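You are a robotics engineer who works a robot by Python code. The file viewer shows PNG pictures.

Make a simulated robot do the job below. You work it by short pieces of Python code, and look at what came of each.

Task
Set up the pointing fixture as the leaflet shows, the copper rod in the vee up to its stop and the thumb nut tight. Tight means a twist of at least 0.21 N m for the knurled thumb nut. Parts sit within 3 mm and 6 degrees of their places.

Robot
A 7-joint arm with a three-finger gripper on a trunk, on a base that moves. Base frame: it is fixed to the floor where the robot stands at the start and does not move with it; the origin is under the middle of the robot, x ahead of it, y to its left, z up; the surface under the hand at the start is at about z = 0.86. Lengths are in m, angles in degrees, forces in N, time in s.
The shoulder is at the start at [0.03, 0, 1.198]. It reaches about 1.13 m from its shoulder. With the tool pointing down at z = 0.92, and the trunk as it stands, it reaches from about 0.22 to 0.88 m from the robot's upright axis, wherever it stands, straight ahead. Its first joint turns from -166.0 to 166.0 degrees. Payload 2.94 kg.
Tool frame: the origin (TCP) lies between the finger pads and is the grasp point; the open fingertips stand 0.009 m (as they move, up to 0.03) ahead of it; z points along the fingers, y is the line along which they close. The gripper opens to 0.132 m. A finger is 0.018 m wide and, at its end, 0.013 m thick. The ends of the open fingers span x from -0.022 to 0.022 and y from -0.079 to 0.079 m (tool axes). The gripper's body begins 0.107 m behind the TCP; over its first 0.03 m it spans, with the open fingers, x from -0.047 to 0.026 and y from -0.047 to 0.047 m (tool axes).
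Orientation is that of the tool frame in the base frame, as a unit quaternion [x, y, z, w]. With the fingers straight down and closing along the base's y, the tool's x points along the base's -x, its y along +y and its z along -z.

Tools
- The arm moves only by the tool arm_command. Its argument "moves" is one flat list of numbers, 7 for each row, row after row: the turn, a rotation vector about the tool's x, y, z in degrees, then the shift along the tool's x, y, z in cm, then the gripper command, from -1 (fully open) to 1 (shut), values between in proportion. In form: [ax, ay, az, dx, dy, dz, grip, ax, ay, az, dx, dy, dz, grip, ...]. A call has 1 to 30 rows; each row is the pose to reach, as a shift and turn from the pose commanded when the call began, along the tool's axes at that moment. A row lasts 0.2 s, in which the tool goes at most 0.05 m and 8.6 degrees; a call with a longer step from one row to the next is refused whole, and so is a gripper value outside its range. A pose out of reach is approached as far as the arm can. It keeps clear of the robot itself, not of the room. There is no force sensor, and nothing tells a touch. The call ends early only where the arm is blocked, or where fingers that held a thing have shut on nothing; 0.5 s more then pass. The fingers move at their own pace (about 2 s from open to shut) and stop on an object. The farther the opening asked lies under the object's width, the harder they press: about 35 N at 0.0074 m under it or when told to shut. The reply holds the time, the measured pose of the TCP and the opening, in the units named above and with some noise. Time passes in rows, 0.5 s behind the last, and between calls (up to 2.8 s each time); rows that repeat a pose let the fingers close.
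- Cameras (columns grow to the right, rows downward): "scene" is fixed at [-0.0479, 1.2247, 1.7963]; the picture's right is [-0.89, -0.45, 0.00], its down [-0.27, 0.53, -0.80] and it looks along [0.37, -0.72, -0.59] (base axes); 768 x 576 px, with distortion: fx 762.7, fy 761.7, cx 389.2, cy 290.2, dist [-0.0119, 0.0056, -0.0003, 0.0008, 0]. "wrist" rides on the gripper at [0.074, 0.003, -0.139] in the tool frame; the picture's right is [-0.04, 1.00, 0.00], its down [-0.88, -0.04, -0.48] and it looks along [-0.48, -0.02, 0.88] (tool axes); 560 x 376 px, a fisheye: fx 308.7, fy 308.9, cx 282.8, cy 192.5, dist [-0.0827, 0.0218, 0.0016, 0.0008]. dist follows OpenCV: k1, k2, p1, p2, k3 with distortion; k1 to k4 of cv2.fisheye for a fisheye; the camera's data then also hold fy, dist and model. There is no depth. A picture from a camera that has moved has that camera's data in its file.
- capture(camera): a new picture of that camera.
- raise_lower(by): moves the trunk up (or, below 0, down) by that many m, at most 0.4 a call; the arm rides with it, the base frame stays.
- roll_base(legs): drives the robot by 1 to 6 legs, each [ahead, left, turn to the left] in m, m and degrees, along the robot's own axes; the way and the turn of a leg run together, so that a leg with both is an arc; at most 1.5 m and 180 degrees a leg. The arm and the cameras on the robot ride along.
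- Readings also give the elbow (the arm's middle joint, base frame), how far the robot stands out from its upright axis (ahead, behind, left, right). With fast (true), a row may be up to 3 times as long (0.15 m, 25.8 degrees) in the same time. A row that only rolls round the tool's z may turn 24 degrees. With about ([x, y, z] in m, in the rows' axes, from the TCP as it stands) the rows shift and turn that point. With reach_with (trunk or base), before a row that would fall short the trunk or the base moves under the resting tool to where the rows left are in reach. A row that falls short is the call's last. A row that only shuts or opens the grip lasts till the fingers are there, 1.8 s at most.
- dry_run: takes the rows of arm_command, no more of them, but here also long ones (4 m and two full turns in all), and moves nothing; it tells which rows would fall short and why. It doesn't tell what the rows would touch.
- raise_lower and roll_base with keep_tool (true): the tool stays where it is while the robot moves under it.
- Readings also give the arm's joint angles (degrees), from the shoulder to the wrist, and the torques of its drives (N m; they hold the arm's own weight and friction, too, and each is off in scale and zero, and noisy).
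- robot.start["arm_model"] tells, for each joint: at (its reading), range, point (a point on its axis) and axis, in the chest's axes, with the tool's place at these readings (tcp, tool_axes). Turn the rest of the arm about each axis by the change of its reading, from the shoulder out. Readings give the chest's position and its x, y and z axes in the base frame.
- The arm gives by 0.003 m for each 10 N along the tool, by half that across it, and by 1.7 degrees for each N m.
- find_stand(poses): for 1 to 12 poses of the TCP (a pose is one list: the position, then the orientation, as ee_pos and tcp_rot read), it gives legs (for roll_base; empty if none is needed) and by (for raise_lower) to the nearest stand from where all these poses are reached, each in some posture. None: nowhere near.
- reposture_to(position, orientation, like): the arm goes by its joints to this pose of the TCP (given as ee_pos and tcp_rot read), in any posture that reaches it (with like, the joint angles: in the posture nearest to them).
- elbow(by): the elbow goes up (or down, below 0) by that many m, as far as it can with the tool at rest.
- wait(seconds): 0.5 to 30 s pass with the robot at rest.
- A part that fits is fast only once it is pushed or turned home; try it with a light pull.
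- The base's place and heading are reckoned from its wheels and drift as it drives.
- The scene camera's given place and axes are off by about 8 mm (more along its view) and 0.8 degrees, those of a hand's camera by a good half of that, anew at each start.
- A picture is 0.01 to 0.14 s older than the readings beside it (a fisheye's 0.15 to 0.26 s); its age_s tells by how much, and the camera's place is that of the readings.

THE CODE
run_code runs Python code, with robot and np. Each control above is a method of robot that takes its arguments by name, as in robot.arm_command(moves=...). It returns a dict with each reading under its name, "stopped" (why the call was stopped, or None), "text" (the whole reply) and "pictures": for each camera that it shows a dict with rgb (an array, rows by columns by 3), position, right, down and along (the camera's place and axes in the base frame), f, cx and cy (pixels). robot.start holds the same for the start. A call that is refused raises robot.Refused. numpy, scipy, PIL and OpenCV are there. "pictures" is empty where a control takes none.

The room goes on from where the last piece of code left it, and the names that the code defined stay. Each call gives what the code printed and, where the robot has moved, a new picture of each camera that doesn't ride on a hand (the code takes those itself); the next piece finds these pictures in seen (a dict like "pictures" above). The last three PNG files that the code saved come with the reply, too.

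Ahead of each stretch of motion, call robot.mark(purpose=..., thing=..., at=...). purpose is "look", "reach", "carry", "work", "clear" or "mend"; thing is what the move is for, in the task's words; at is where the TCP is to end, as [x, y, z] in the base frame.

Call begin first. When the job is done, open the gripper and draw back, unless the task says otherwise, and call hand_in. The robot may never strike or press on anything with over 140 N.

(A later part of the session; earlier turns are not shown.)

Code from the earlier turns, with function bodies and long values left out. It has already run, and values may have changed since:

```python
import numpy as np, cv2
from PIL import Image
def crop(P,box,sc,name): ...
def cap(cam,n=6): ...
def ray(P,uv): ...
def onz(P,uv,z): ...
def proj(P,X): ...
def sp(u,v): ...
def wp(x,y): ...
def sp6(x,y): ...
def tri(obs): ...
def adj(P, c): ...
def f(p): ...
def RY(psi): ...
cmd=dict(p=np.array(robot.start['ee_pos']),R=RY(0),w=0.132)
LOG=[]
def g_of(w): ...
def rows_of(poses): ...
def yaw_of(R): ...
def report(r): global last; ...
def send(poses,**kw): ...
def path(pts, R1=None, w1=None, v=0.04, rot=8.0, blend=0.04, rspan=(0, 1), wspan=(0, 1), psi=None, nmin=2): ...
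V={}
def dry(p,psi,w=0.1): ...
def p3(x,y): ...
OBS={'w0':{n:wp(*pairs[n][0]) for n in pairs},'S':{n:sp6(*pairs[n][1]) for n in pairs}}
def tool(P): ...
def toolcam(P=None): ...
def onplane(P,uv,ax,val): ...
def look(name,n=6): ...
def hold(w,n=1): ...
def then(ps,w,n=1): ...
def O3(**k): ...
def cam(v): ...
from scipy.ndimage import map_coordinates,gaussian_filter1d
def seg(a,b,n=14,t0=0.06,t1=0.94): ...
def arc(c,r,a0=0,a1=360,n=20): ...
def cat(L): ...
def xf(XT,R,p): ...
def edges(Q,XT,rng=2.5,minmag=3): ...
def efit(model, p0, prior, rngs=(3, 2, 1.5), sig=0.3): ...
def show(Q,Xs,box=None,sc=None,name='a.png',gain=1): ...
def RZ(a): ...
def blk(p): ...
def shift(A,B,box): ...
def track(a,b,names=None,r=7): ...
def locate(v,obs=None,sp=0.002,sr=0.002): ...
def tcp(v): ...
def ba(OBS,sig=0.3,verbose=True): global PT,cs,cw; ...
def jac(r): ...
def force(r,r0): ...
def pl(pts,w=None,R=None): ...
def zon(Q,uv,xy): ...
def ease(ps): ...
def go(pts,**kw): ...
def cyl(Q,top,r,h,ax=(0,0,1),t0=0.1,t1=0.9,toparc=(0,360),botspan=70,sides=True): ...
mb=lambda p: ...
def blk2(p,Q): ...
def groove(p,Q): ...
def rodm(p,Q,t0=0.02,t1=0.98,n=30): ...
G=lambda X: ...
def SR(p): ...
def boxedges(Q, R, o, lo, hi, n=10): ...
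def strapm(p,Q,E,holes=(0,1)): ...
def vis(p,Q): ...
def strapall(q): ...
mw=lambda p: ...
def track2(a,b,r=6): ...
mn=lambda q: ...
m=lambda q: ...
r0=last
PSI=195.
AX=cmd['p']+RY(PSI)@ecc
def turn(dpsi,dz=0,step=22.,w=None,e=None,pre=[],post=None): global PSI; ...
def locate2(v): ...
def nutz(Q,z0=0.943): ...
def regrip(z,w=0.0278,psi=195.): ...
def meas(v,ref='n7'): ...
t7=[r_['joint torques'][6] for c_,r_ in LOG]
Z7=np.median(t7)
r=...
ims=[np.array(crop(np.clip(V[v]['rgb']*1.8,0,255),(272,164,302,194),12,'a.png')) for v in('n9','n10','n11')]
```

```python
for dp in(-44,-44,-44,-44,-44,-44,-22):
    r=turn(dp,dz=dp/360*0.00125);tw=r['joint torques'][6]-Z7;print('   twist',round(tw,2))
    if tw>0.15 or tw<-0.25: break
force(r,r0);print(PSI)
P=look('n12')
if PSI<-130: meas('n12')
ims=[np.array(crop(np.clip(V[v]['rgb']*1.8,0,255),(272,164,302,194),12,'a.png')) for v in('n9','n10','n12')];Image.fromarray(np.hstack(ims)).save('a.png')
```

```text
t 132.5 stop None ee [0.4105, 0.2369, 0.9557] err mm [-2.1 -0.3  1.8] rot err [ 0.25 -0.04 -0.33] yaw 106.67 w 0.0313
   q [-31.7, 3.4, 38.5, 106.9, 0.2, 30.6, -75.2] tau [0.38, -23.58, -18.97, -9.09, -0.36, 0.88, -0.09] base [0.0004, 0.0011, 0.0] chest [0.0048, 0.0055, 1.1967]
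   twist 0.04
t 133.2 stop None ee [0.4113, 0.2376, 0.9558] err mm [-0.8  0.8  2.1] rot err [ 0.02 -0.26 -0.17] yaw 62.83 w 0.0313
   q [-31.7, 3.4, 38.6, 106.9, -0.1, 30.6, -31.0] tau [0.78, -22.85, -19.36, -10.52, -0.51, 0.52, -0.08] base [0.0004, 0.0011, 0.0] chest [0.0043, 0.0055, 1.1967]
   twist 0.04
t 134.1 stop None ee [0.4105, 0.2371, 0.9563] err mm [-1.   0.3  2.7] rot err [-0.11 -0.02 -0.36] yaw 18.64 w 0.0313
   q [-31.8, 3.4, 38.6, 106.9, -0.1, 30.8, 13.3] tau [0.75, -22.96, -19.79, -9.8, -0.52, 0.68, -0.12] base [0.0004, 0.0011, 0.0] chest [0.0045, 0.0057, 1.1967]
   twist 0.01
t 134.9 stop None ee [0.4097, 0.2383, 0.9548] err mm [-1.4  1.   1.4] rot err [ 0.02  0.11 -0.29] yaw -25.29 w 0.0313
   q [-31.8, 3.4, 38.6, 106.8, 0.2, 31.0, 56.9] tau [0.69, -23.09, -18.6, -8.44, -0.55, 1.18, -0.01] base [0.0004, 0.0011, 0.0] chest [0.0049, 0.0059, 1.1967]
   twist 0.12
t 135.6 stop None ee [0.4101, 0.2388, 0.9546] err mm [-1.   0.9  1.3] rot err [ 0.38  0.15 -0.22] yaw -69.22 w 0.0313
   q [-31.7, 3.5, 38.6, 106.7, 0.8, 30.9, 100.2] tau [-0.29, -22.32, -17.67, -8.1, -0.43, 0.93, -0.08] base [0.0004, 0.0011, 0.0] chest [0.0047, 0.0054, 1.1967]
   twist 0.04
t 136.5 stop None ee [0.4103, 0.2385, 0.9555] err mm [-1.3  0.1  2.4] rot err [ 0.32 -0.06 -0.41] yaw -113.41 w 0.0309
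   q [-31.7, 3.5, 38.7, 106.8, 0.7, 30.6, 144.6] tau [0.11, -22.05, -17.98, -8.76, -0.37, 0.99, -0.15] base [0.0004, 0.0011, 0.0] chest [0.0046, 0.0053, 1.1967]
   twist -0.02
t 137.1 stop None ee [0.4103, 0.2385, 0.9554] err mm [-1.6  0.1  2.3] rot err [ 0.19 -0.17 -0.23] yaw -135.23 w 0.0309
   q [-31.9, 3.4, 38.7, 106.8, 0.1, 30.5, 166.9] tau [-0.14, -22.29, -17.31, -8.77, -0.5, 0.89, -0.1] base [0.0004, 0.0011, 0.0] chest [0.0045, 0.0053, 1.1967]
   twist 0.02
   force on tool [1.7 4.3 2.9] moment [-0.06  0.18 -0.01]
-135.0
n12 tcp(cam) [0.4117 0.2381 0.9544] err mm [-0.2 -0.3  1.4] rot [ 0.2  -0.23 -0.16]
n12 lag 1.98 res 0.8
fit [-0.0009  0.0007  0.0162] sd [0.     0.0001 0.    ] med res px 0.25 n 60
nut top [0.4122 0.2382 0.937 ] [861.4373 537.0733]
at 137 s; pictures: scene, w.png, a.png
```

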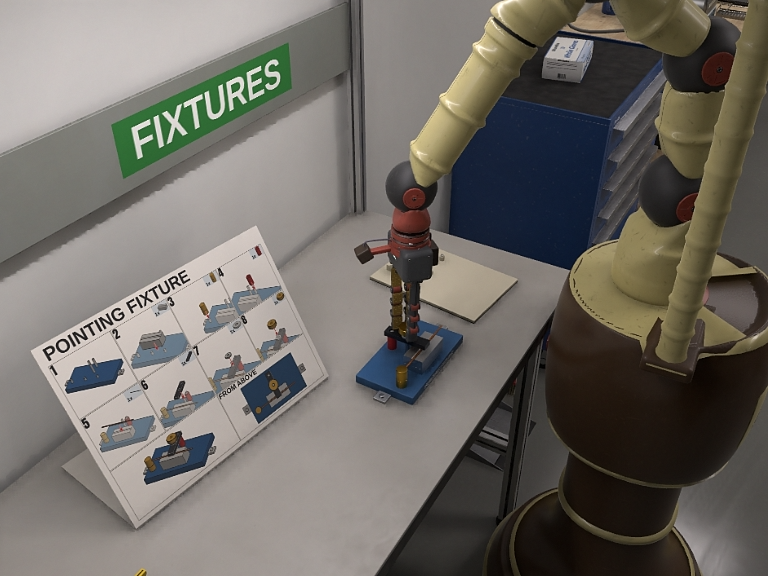

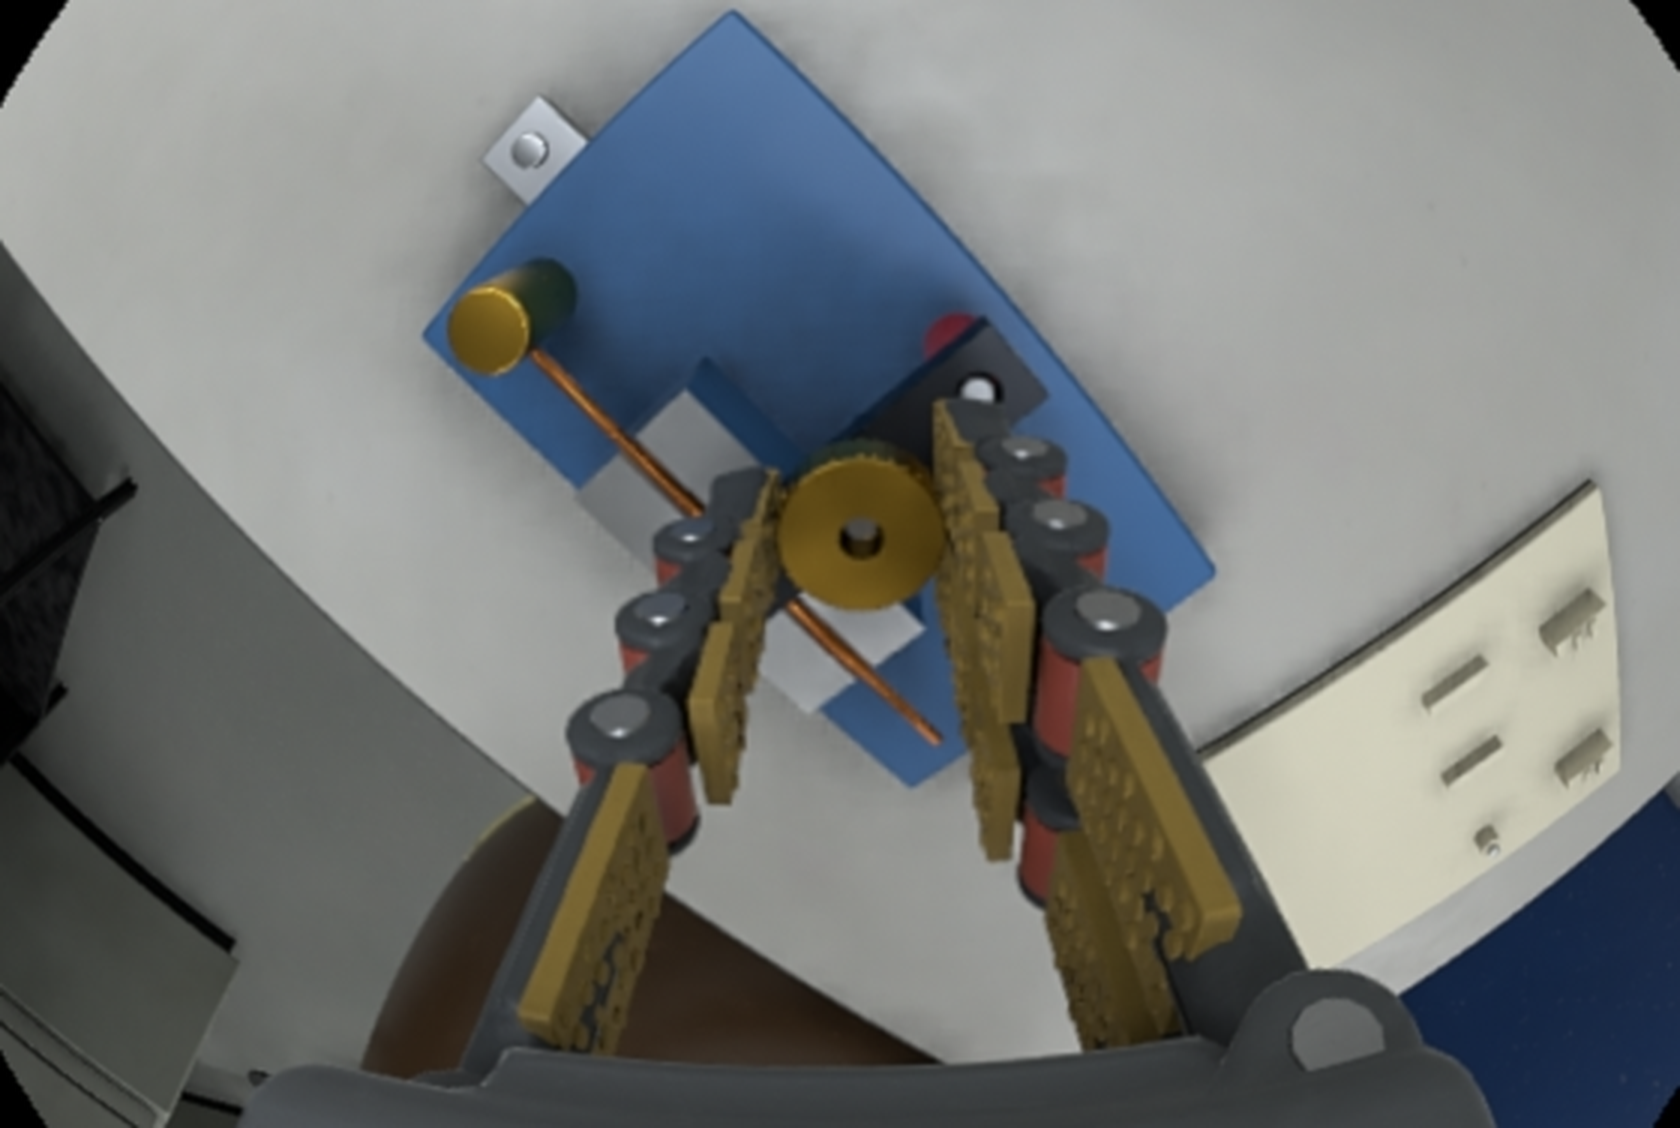

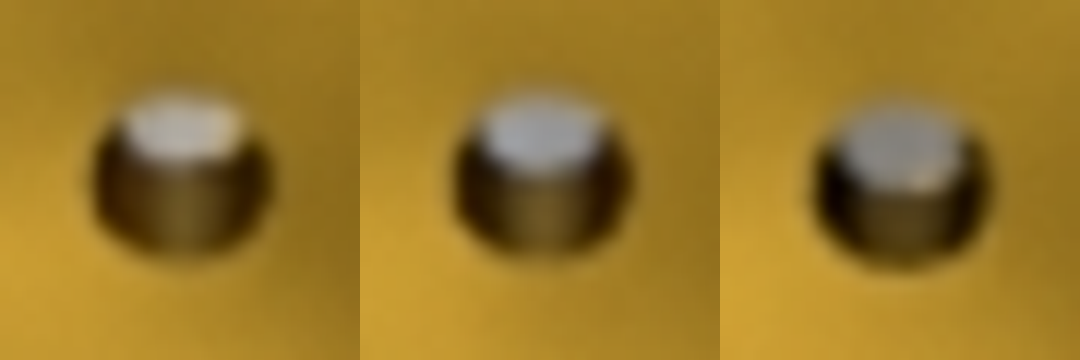

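```python
AX[1]+=0.0003
r=regrip(0.9532)
for dp in(-44,-44,-44,-44,-44,-44,-44,-22):
    r=turn(dp,dz=dp/360*0.00125);tw=r['joint torques'][6]-Z7;print('   twist',round(tw,2))
    if tw>0.15 or tw<-0.25: break
force(r,r0);print(PSI)
P=look('n13')
if PSI<-130: meas('n13')
ims=[np.array(crop(np.clip(V[v]['rgb']*1.8,0,255),(272,164,302,194),12,'a.png')) for v in('n10','n12','n13')];Image.fromarray(np.hstack(ims)).save('a.png')
```

```text
t 142.4 stop None ee [0.4123, 0.2384, 0.955] err mm [ 0.  -0.2  1.8] rot err [-0.26  0.2   0.17] yaw -164.83 w 0.0312
   q [-31.9, 4.0, 38.4, 106.5, -0.2, 31.1, -163.1] tau [0.3, -24.1, -20.51, -10.77, -0.55, 0.28, -0.18] base [0.0004, 0.0011, 0.0] chest [0.0043, 0.0053, 1.1967]
t 143.3 stop None ee [0.4121, 0.2367, 0.9544] err mm [-0.6 -1.4  1.4] rot err [-0.03 -0.11 -0.18] yaw 150.82 w 0.0312
   q [-31.8, 3.7, 38.5, 106.7, 0.0, 30.7, -119.0] tau [-0.3, -24.08, -19.11, -10.11, -0.5, 0.58, -0.13] base [0.0004, 0.0011, 0.0] chest [0.0048, 0.0054, 1.1967]
   twist -0.01
t 144.1 stop None ee [0.4113, 0.2368, 0.9545] err mm [-1.3 -0.7  1.6] rot err [ 0.    0.   -0.33] yaw 106.67 w 0.0312
   q [-31.8, 3.7, 38.6, 106.7, 0.0, 30.8, -75.0] tau [0.97, -23.02, -18.13, -9.05, -0.32, 0.64, -0.04] base [0.0004, 0.0011, 0.0] chest [0.0045, 0.0052, 1.1967]
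   twist 0.08
t 144.9 stop None ee [0.4108, 0.2365, 0.9543] err mm [-1.3 -0.6  1.6] rot err [ 0.1   0.06 -0.23] yaw 62.77 w 0.0312
   q [-31.7, 3.6, 38.6, 106.8, 0.1, 30.7, -31.1] tau [0.84, -22.96, -18.15, -9.02, -0.38, 0.68, -0.14] base [0.0004, 0.0011, 0.0] chest [0.0043, 0.0053, 1.1967]
   twist -0.02
t 145.7 stop None ee [0.4104, 0.2376, 0.9536] err mm [-1.1  0.5  1. ] rot err [0.11 0.02 0.  ] yaw 19.0 w 0.0306
   q [-31.8, 3.6, 38.7, 106.9, 0.3, 30.6, 12.5] tau [0.55, -22.34, -18.84, -9.31, -0.31, 0.52, -0.1] base [0.0004, 0.0011, 0.0] chest [0.0029, 0.0042, 1.1967]
   twist 0.02
t 146.8 stop None ee [0.4115, 0.2377, 0.955] err mm [0.4 0.1 2.6] rot err [ 0.16  0.2  -0.18] yaw -25.18 w 0.0306
   q [-31.7, 3.6, 38.7, 106.8, 0.6, 30.6, 56.5] tau [0.38, -23.98, -19.39, -9.51, -0.56, 0.72, -0.06] base [0.0004, 0.0011, 0.0] chest [0.0039, 0.0031, 1.197]
   twist 0.06
t 148.1 stop None ee [0.4117, 0.2373, 0.9549] err mm [ 0.6 -0.9  2.6] rot err [-0.03  0.16  0.19] yaw -68.81 w 0.0306
   q [-32.0, 3.9, 38.6, 106.6, -0.1, 30.9, 100.9] tau [-3.42, -23.88, -21.09, -11.37, 0.71, 0.02, -0.17] base [0.0004, 0.0011, 0.0] chest [0.0041, 0.0026, 1.1976]
   twist -0.05
t 149.0 stop None ee [0.4119, 0.2382, 0.9551] err mm [ 0.3 -0.5  3. ] rot err [ 0.1   0.06 -0.  ] yaw -113.0 w 0.0306
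   q [-31.9, 3.9, 38.6, 106.5, 0.3, 30.8, 144.7] tau [-1.29, -24.72, -20.83, -12.25, 0.2, -0.69, -0.09] base [0.0004, 0.0011, 0.0] chest [0.0041, 0.0021, 1.196]
   twist 0.04
t 149.7 stop None ee [0.4124, 0.2403, 0.9532] err mm [0.5 1.6 1.1] rot err [ 0.11  0.04 -0.08] yaw -135.08 w 0.0313
   q [-31.9, 3.9, 38.5, 106.5, 0.2, 30.8, 166.8] tau [0.29, -23.92, -20.36, -10.24, -0.26, 0.54, -0.11] base [0.0004, 0.0011, 0.0] chest [0.0038, 0.0038, 1.1968]
   twist 0.02
   force on tool [ 0.9  3.6 -1.5] moment [-0.26  0.09 -0.01]
-135.0
n13 tcp(cam) [0.4123 0.2398 0.9541] err mm [0.4 1.1 2.1] rot [ 0.16 -0.02 -0.14]
n13 lag 0.15 res 0.95
fit [-0.003   0.0002  0.0161] sd [0.0001 0.0001 0.    ] med res px 0.37 n 63
nut top [0.412  0.2384 0.9363] [859.0971 547.3107]
at 150 s; pictures: scene, w.png, a.png
```

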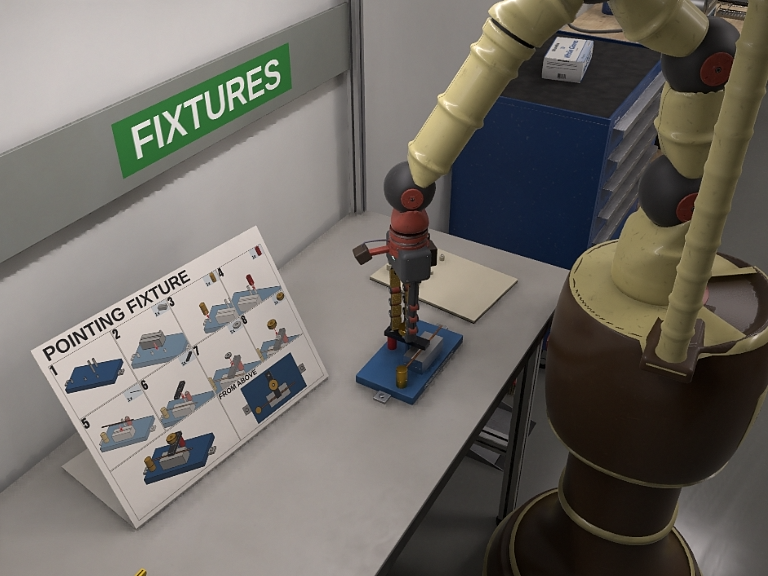

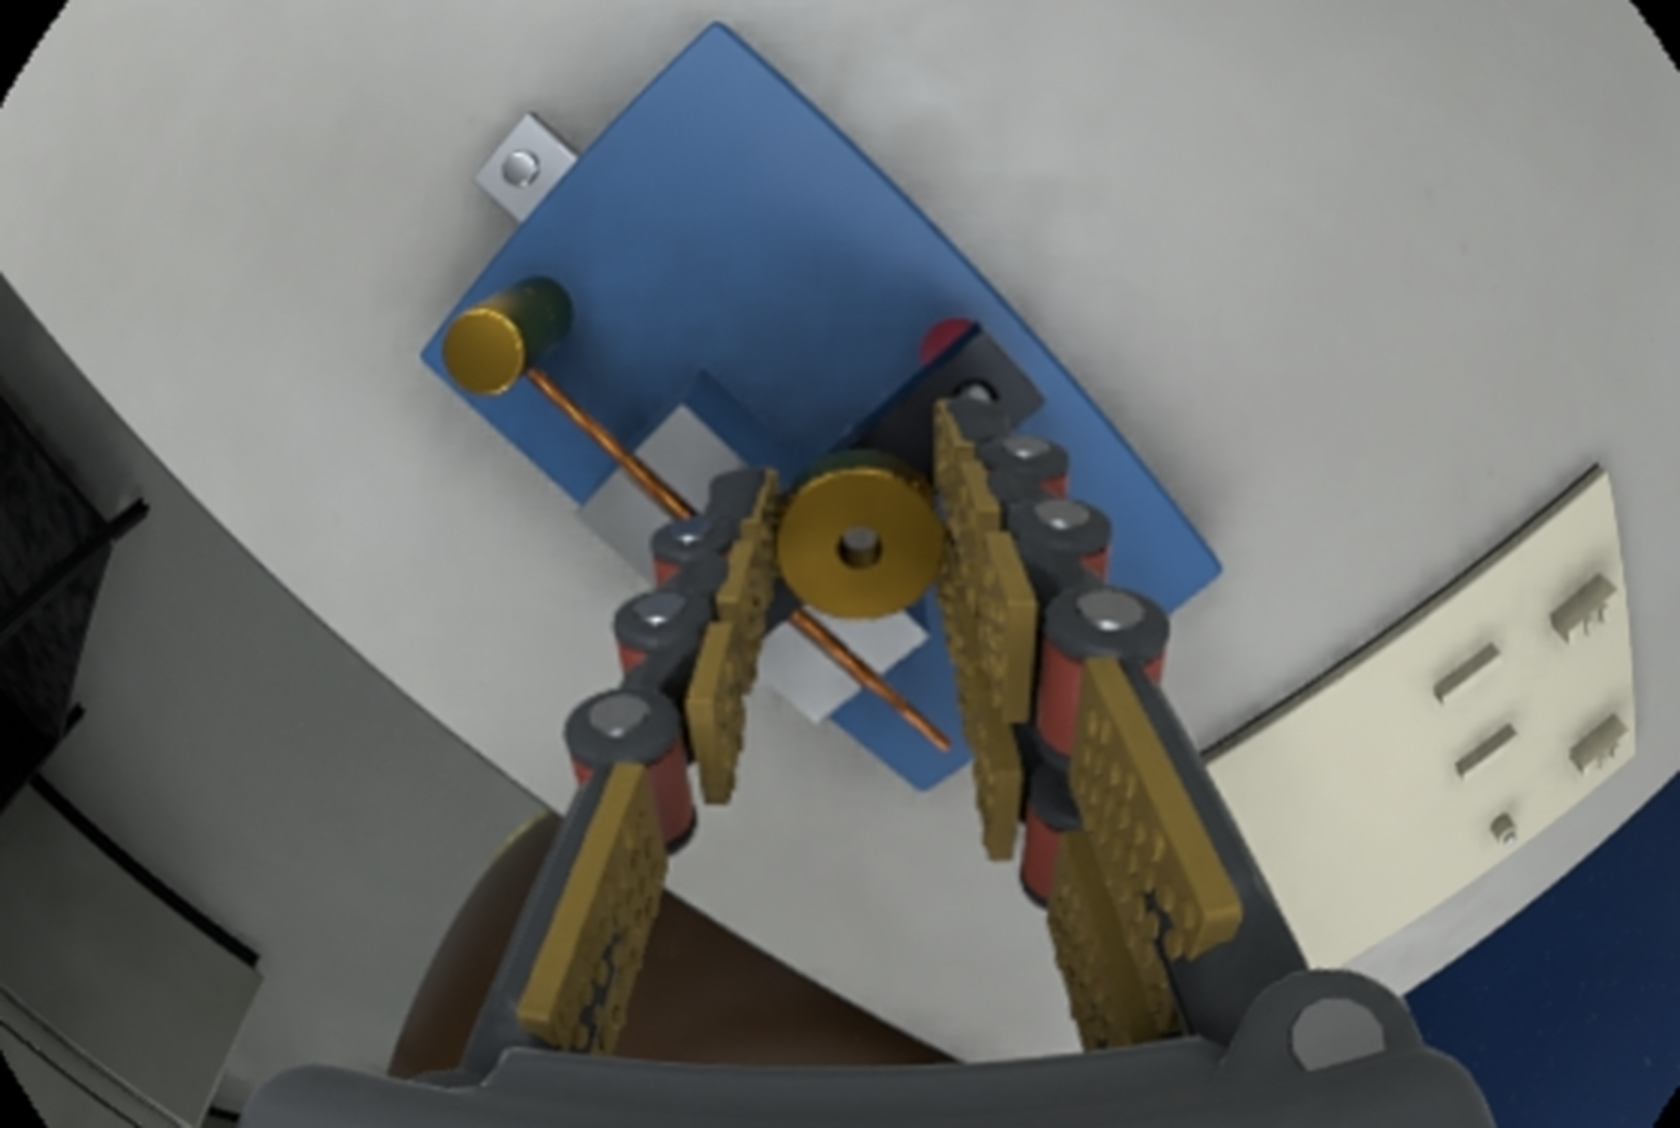

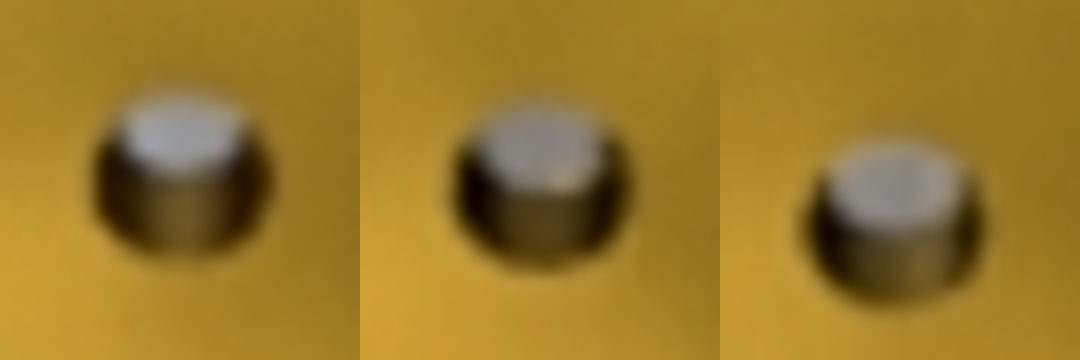

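```python
r=turn(-3,step=0.75);print('   twist',round(r['joint torques'][6]-Z7,2));force(r,r0)
P=look('n14')
ims=[np.array(crop(np.clip(V[v]['rgb']*2,0,255),(252,145,322,215),10,'a.png')) for v in('n13','n14')];Image.fromarray(np.hstack(ims)).save('w.png')
```

```text
t 150.8 stop None ee [0.412, 0.2381, 0.9535] err mm [ 0.1 -0.6  1.4] rot err [ 0.04 -0.11  0.09] yaw -137.91 w 0.0313
   q [-32.1, 3.8, 38.6, 106.6, -0.2, 30.7, 170.2] tau [-1.83, -24.77, -19.04, -9.56, 0.1, 0.68, -0.05] base [0.0004, 0.0011, 0.0] chest [0.0043, 0.0033, 1.1969]
   twist 0.08
   force on tool [ 3.9  1.  -1. ] moment [-0.16  0.32  0.04]
n14 tcp(cam) [0.4115 0.2393 0.9536] err mm [-0.4  0.6  1.6] rot [ 0.06 -0.12  0.05]
at 151 s; pictures: scene, a.png, w.png
```

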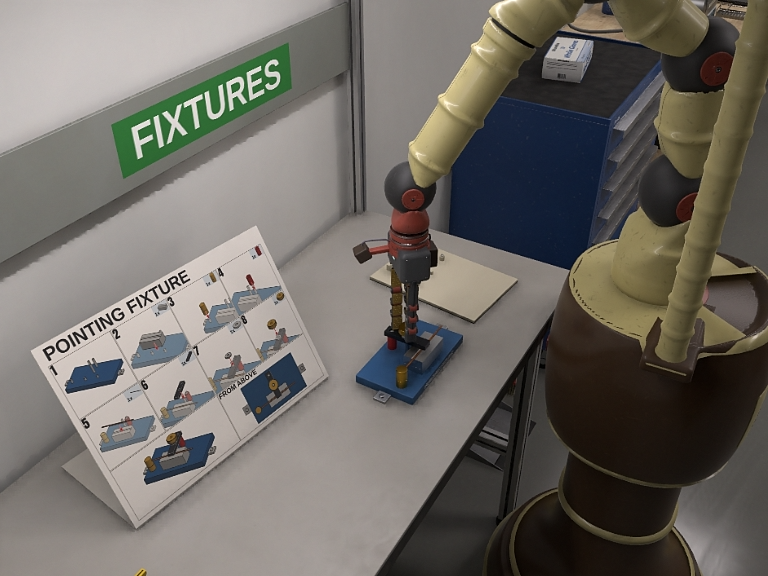

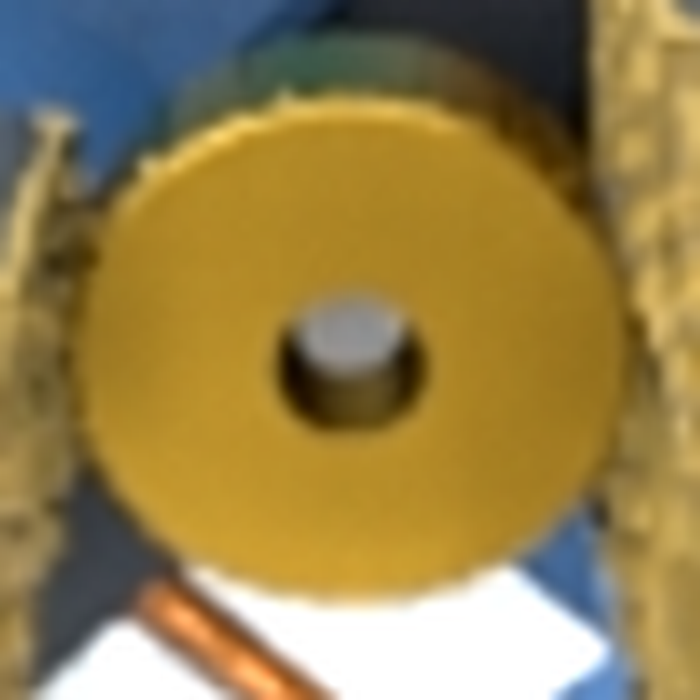

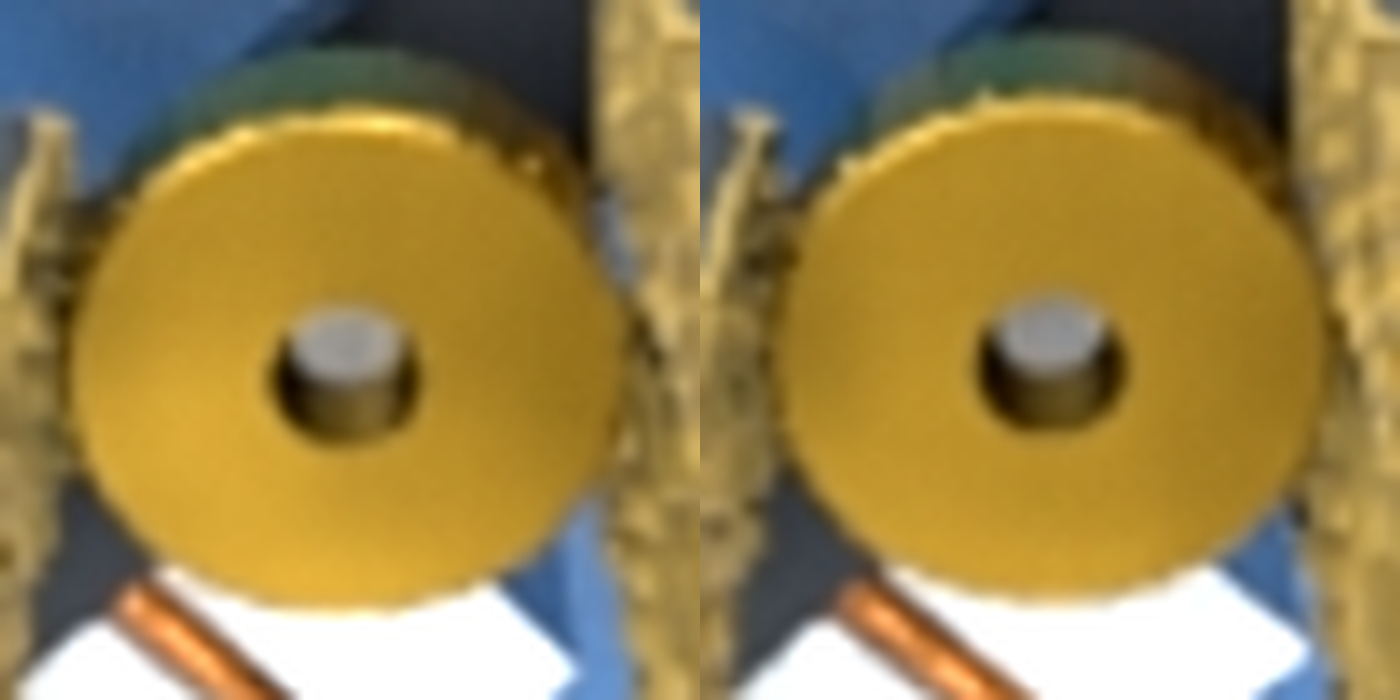

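```python
r=regrip(0.952,w=0.020,psi=95.);print('   twist',round(r['joint torques'][6]-Z7,2));force(r,r0)
P=look('t0');keys=['t0']
for i in range(3):
    r=turn(-6,step=3,dz=-0.00002);tw=r['joint torques'][6]-Z7;print('   twist',round(tw,2))
    look('t%d'%(i+1));keys.append('t%d'%(i+1))
    if abs(tw)>0.34: break
ims=[np.array(crop(V[v],(252,145,322,215),6,'a.png')) for v in keys];Image.fromarray(np.hstack(ims)).save('a.png')
```

```text
t 154.7 stop None ee [0.4103, 0.2374, 0.9536] err mm [-2.2  0.1  1.6] rot err [0.   0.   0.19] yaw 95.19 w 0.0305
   q [-31.9, 3.8, 38.5, 106.7, -0.2, 30.7, -63.2] tau [-1.23, -23.47, -20.78, -11.34, -0.04, 0.04, -0.15] base [0.0004, 0.0011, 0.0] chest [0.0041, 0.004, 1.1966]
   twist -0.02
   force on tool [ 0.4  0.1 -0.1] moment [-0.12  0.08 -0.06]
t0 tcp(cam) [0.4121 0.2368 0.9532] err mm [-0.5 -0.5  1.2] rot [-0.18 -0.13  0.15]
t 155.4 stop None ee [0.412, 0.2367, 0.953] err mm [-0.5 -0.6  1. ] rot err [-0.24  0.08  1.  ] yaw 90.0 w 0.0305
   q [-32.0, 4.0, 38.5, 106.5, -0.4, 31.0, -57.7] tau [-1.52, -23.36, -20.44, -11.82, 0.45, -0.2, -0.01] base [0.0004, 0.0011, 0.0] chest [0.0039, 0.0035, 1.1966]
   twist 0.12
t1 tcp(cam) [0.4107 0.2359 0.9526] err mm [-1.8 -1.4  0.6] rot [-0.46  0.06  0.91]
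t 156.0 stop None ee [0.4118, 0.2366, 0.953] err mm [-0.6 -0.6  1. ] rot err [ 0.08 -0.09  0.68] yaw 83.68 w 0.0305
   q [-31.8, 3.9, 38.5, 106.7, 0.2, 30.7, -52.2] tau [-2.47, -23.27, -20.4, -11.64, 0.45, -0.21, 0.34] base [0.0004, 0.0011, 0.0] chest [0.0029, 0.0024, 1.1963]
   twist 0.46
t2 tcp(cam) [0.4139 0.2371 0.9527] err mm [ 1.5 -0.1  0.8] rot [-0.04 -0.01  0.75]
at 156 s; pictures: scene, w.png, a.png
```

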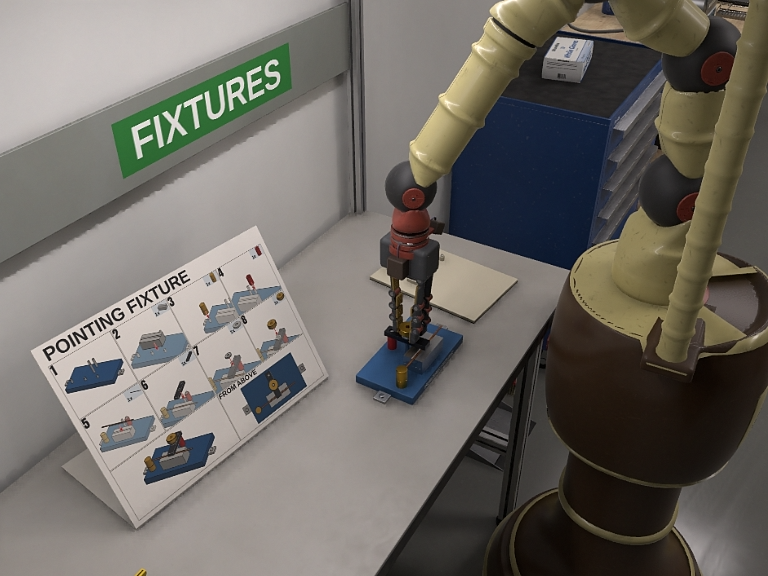

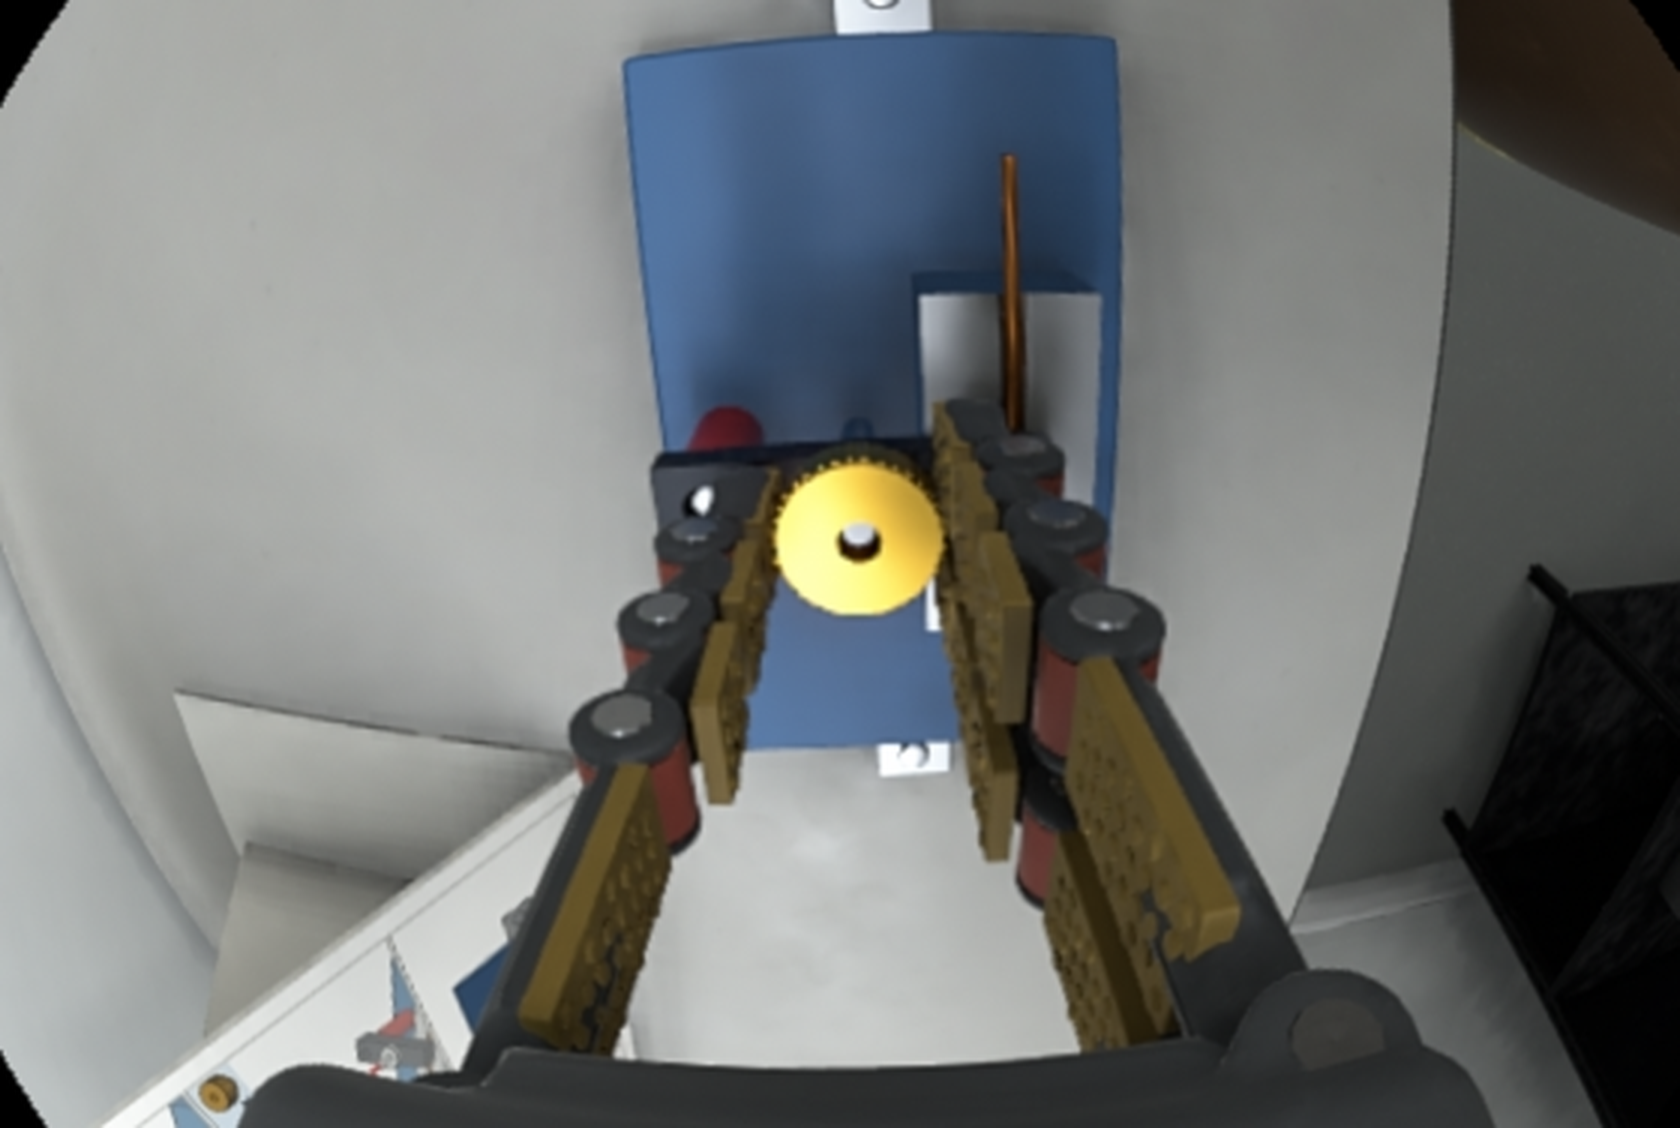

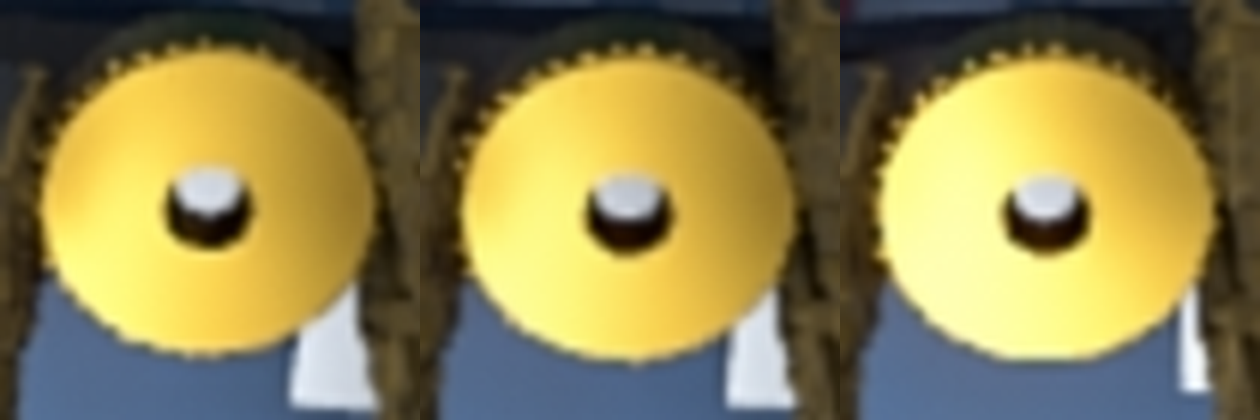

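```python
def knurl(v,N=None):
    T=toolcam();T['rgb']=V[v]['rgb'];z=0.017
    c=onplane(T,p3(860,541),2,z)
    q=efit(lambda q:[(T,arc([q[0],q[1],z],q[2],0,360,90))],[c[0],c[1],0.0155],[.002,.002,.0005])
    a=np.radians(np.arange(-80,80,0.5));g=V[v]['rgb'][...,0];s=0
    for rr in(0.0003,0.0006):
        u=proj(T,np.c_[q[0]+(q[2]+rr)*np.cos(a),q[1]+(q[2]+rr)*np.sin(a),0*a+z]);s=s+map_coordinates(g,[u[:,1],u[:,0]],order=3)
    s=s-gaussian_filter1d(s,12);Ns=np.arange(24,80);F=np.array([(s*np.exp(-1j*n*a)).mean() for n in Ns]);i=np.abs(F).argmax()
    if N: i=N-24
    print(v,'N',Ns[i],'amp',round(abs(F[i]),1),'phase deg',round(-np.degrees(np.angle(F[i]))/Ns[i],2))
for v in('n2','n6','t0','t1','t2'):knurl(v)
for v in('t0','t1','t2'):
    OBS[v]=track2('n6',v);print(list(OBS[v]))
    if len(OBS[v])>1: locate2(v)
r=turn(-5,step=1.7);print('   twist',round(r['joint torques'][6]-Z7,2));force(r,r0)
look('t3');knurl('t3')
```

```text
fit [-0.0004  0.0007  0.0155] sd [0. 0. 0.] med res px 0.1 n 90
n2 N 37 amp 12.7 phase deg 3.61
fit [-0.0001  0.0005  0.0155] sd [0. 0. 0.] med res px 0.19 n 86
n6 N 37 amp 21.8 phase deg 4.31
fit [-0.0009  0.0004  0.0157] sd [0. 0. 0.] med res px 0.18 n 87
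t0 N 37 amp 13.2 phase deg 0.97
fit [-0.0015  0.0004  0.0157] sd [0. 0. 0.] med res px 0.19 n 85
t1 N 37 amp 16.0 phase deg -1.24
fit [-0.0016  0.0002  0.0158] sd [0. 0. 0.] med res px 0.19 n 88
t2 N 37 amp 17.1 phase deg -3.36
['pFm', 'pNm', 'bolt2']
t0 lag -0.13 res 1.76
['pNm', 'bolt2']
t1 lag 2.72 res 0.02
['pFm', 'pNm', 'bolt2']
t2 lag 1.87 res 1.21
t 156.9 stop None ee [0.4116, 0.2369, 0.9529] err mm [-0.7 -0.3  0.9] rot err [-0.32  0.03  0.8 ] yaw 78.8 w 0.0305
   q [-32.0, 4.0, 38.5, 106.5, -0.4, 31.0, -46.5] tau [-0.65, -23.33, -20.72, -12.76, 0.58, -0.86, 0.31] base [0.0004, 0.0011, 0.0] chest [0.0025, 0.0026, 1.1963]
   twist 0.44
   force on tool [-2.2 -2.2  2.9] moment [-0.25  0.    0.41]
t3 tcp(cam) [0.4108 0.2378 0.9535] err mm [-1.5  0.7  1.6] rot [-0.45 -0.01  0.92]
fit [-0.0015  0.0002  0.0158] sd [0. 0. 0.] med res px 0.11 n 90
t3 N 37 amp 17.5 phase deg 4.71
at 157 s; pictures: scene, w.png
```

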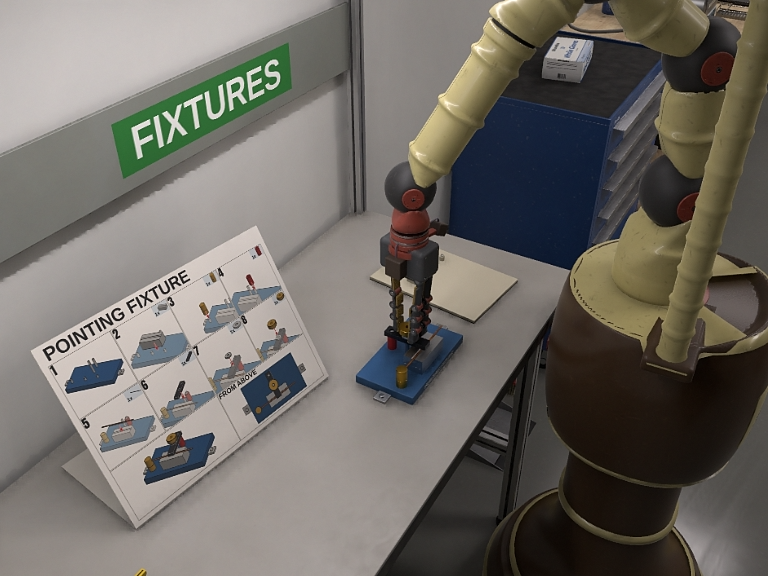

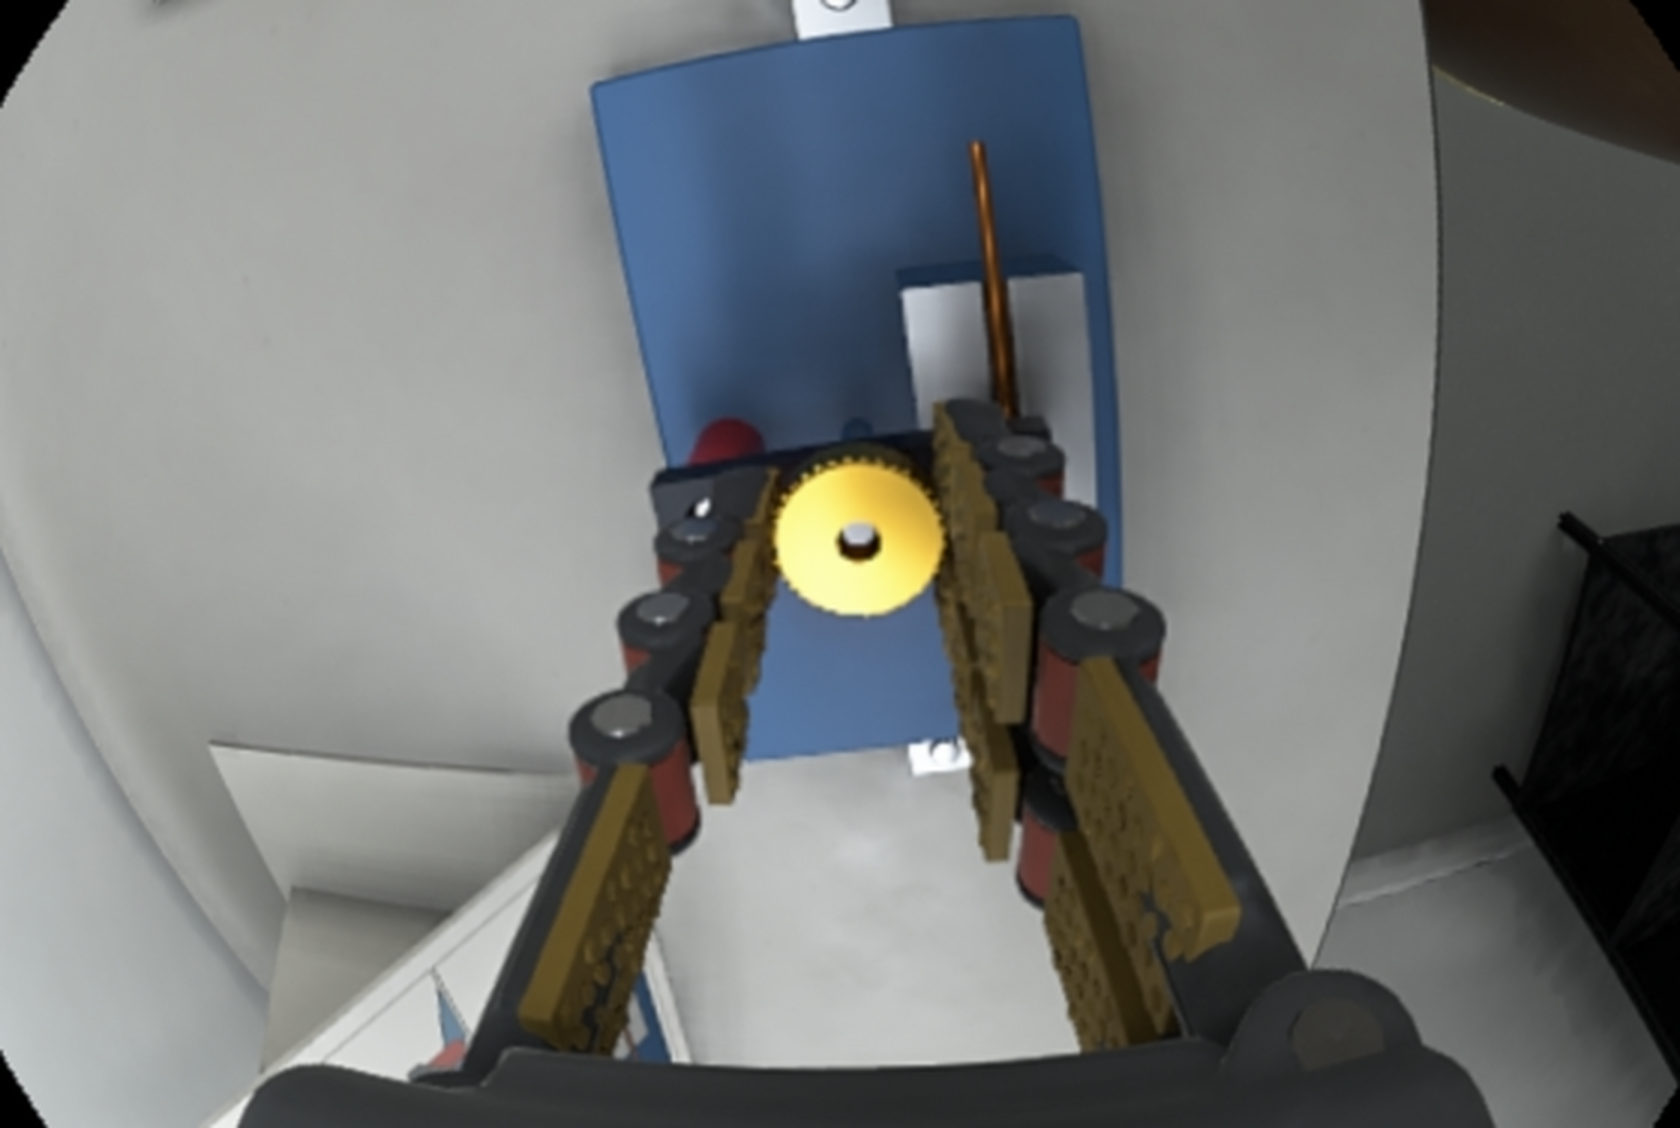

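```python
a=cmd['p'].copy()
robot.mark(purpose='clear',thing='knurled thumb nut',at=[float(a[0]),float(a[1]),1.09])
send(hold(0.05))
go([[a[0],a[1],1.0]],w1=0.10,v=0.02)
P=look('f1');V['Sf1']=cap('scene',4);crop(V['Sf1'],(350,290,470,410),9,'b.png')
```

```text
t 158.4 stop None ee [0.4098, 0.2374, 0.9531] err mm [-2.5  0.2  1.1] rot err [0.   0.   0.07] yaw 78.07 w 0.0499
   q [-31.7, 3.9, 38.6, 106.7, 0.3, 30.5, -46.6] tau [-0.14, -23.14, -19.73, -10.26, -0.08, 0.26, -0.21] base [0.0004, 0.0011, 0.0] chest [0.0035, 0.0026, 1.1975]
5 rows
t 159.6 stop None ee [0.4097, 0.2364, 1.0012] err mm [-2.6 -0.8  1.2] rot err [-0.07  0.09  0.07] yaw 78.07 w 0.1
   q [-31.7, 0.1, 35.5, 107.7, 0.2, 36.5, -46.5] tau [0.14, -22.59, -20.18, -11.09, -0.1, 0.3, -0.18] base [0.0004, 0.0011, 0.0] chest [0.0033, 0.0024, 1.1975]
f1 tcp(cam) [0.412  0.2359 0.9997] err mm [-0.4 -1.3 -0.3] rot [-0.11  0.16  0.05]
at 160 s; pictures: scene, w.png, b.png
```

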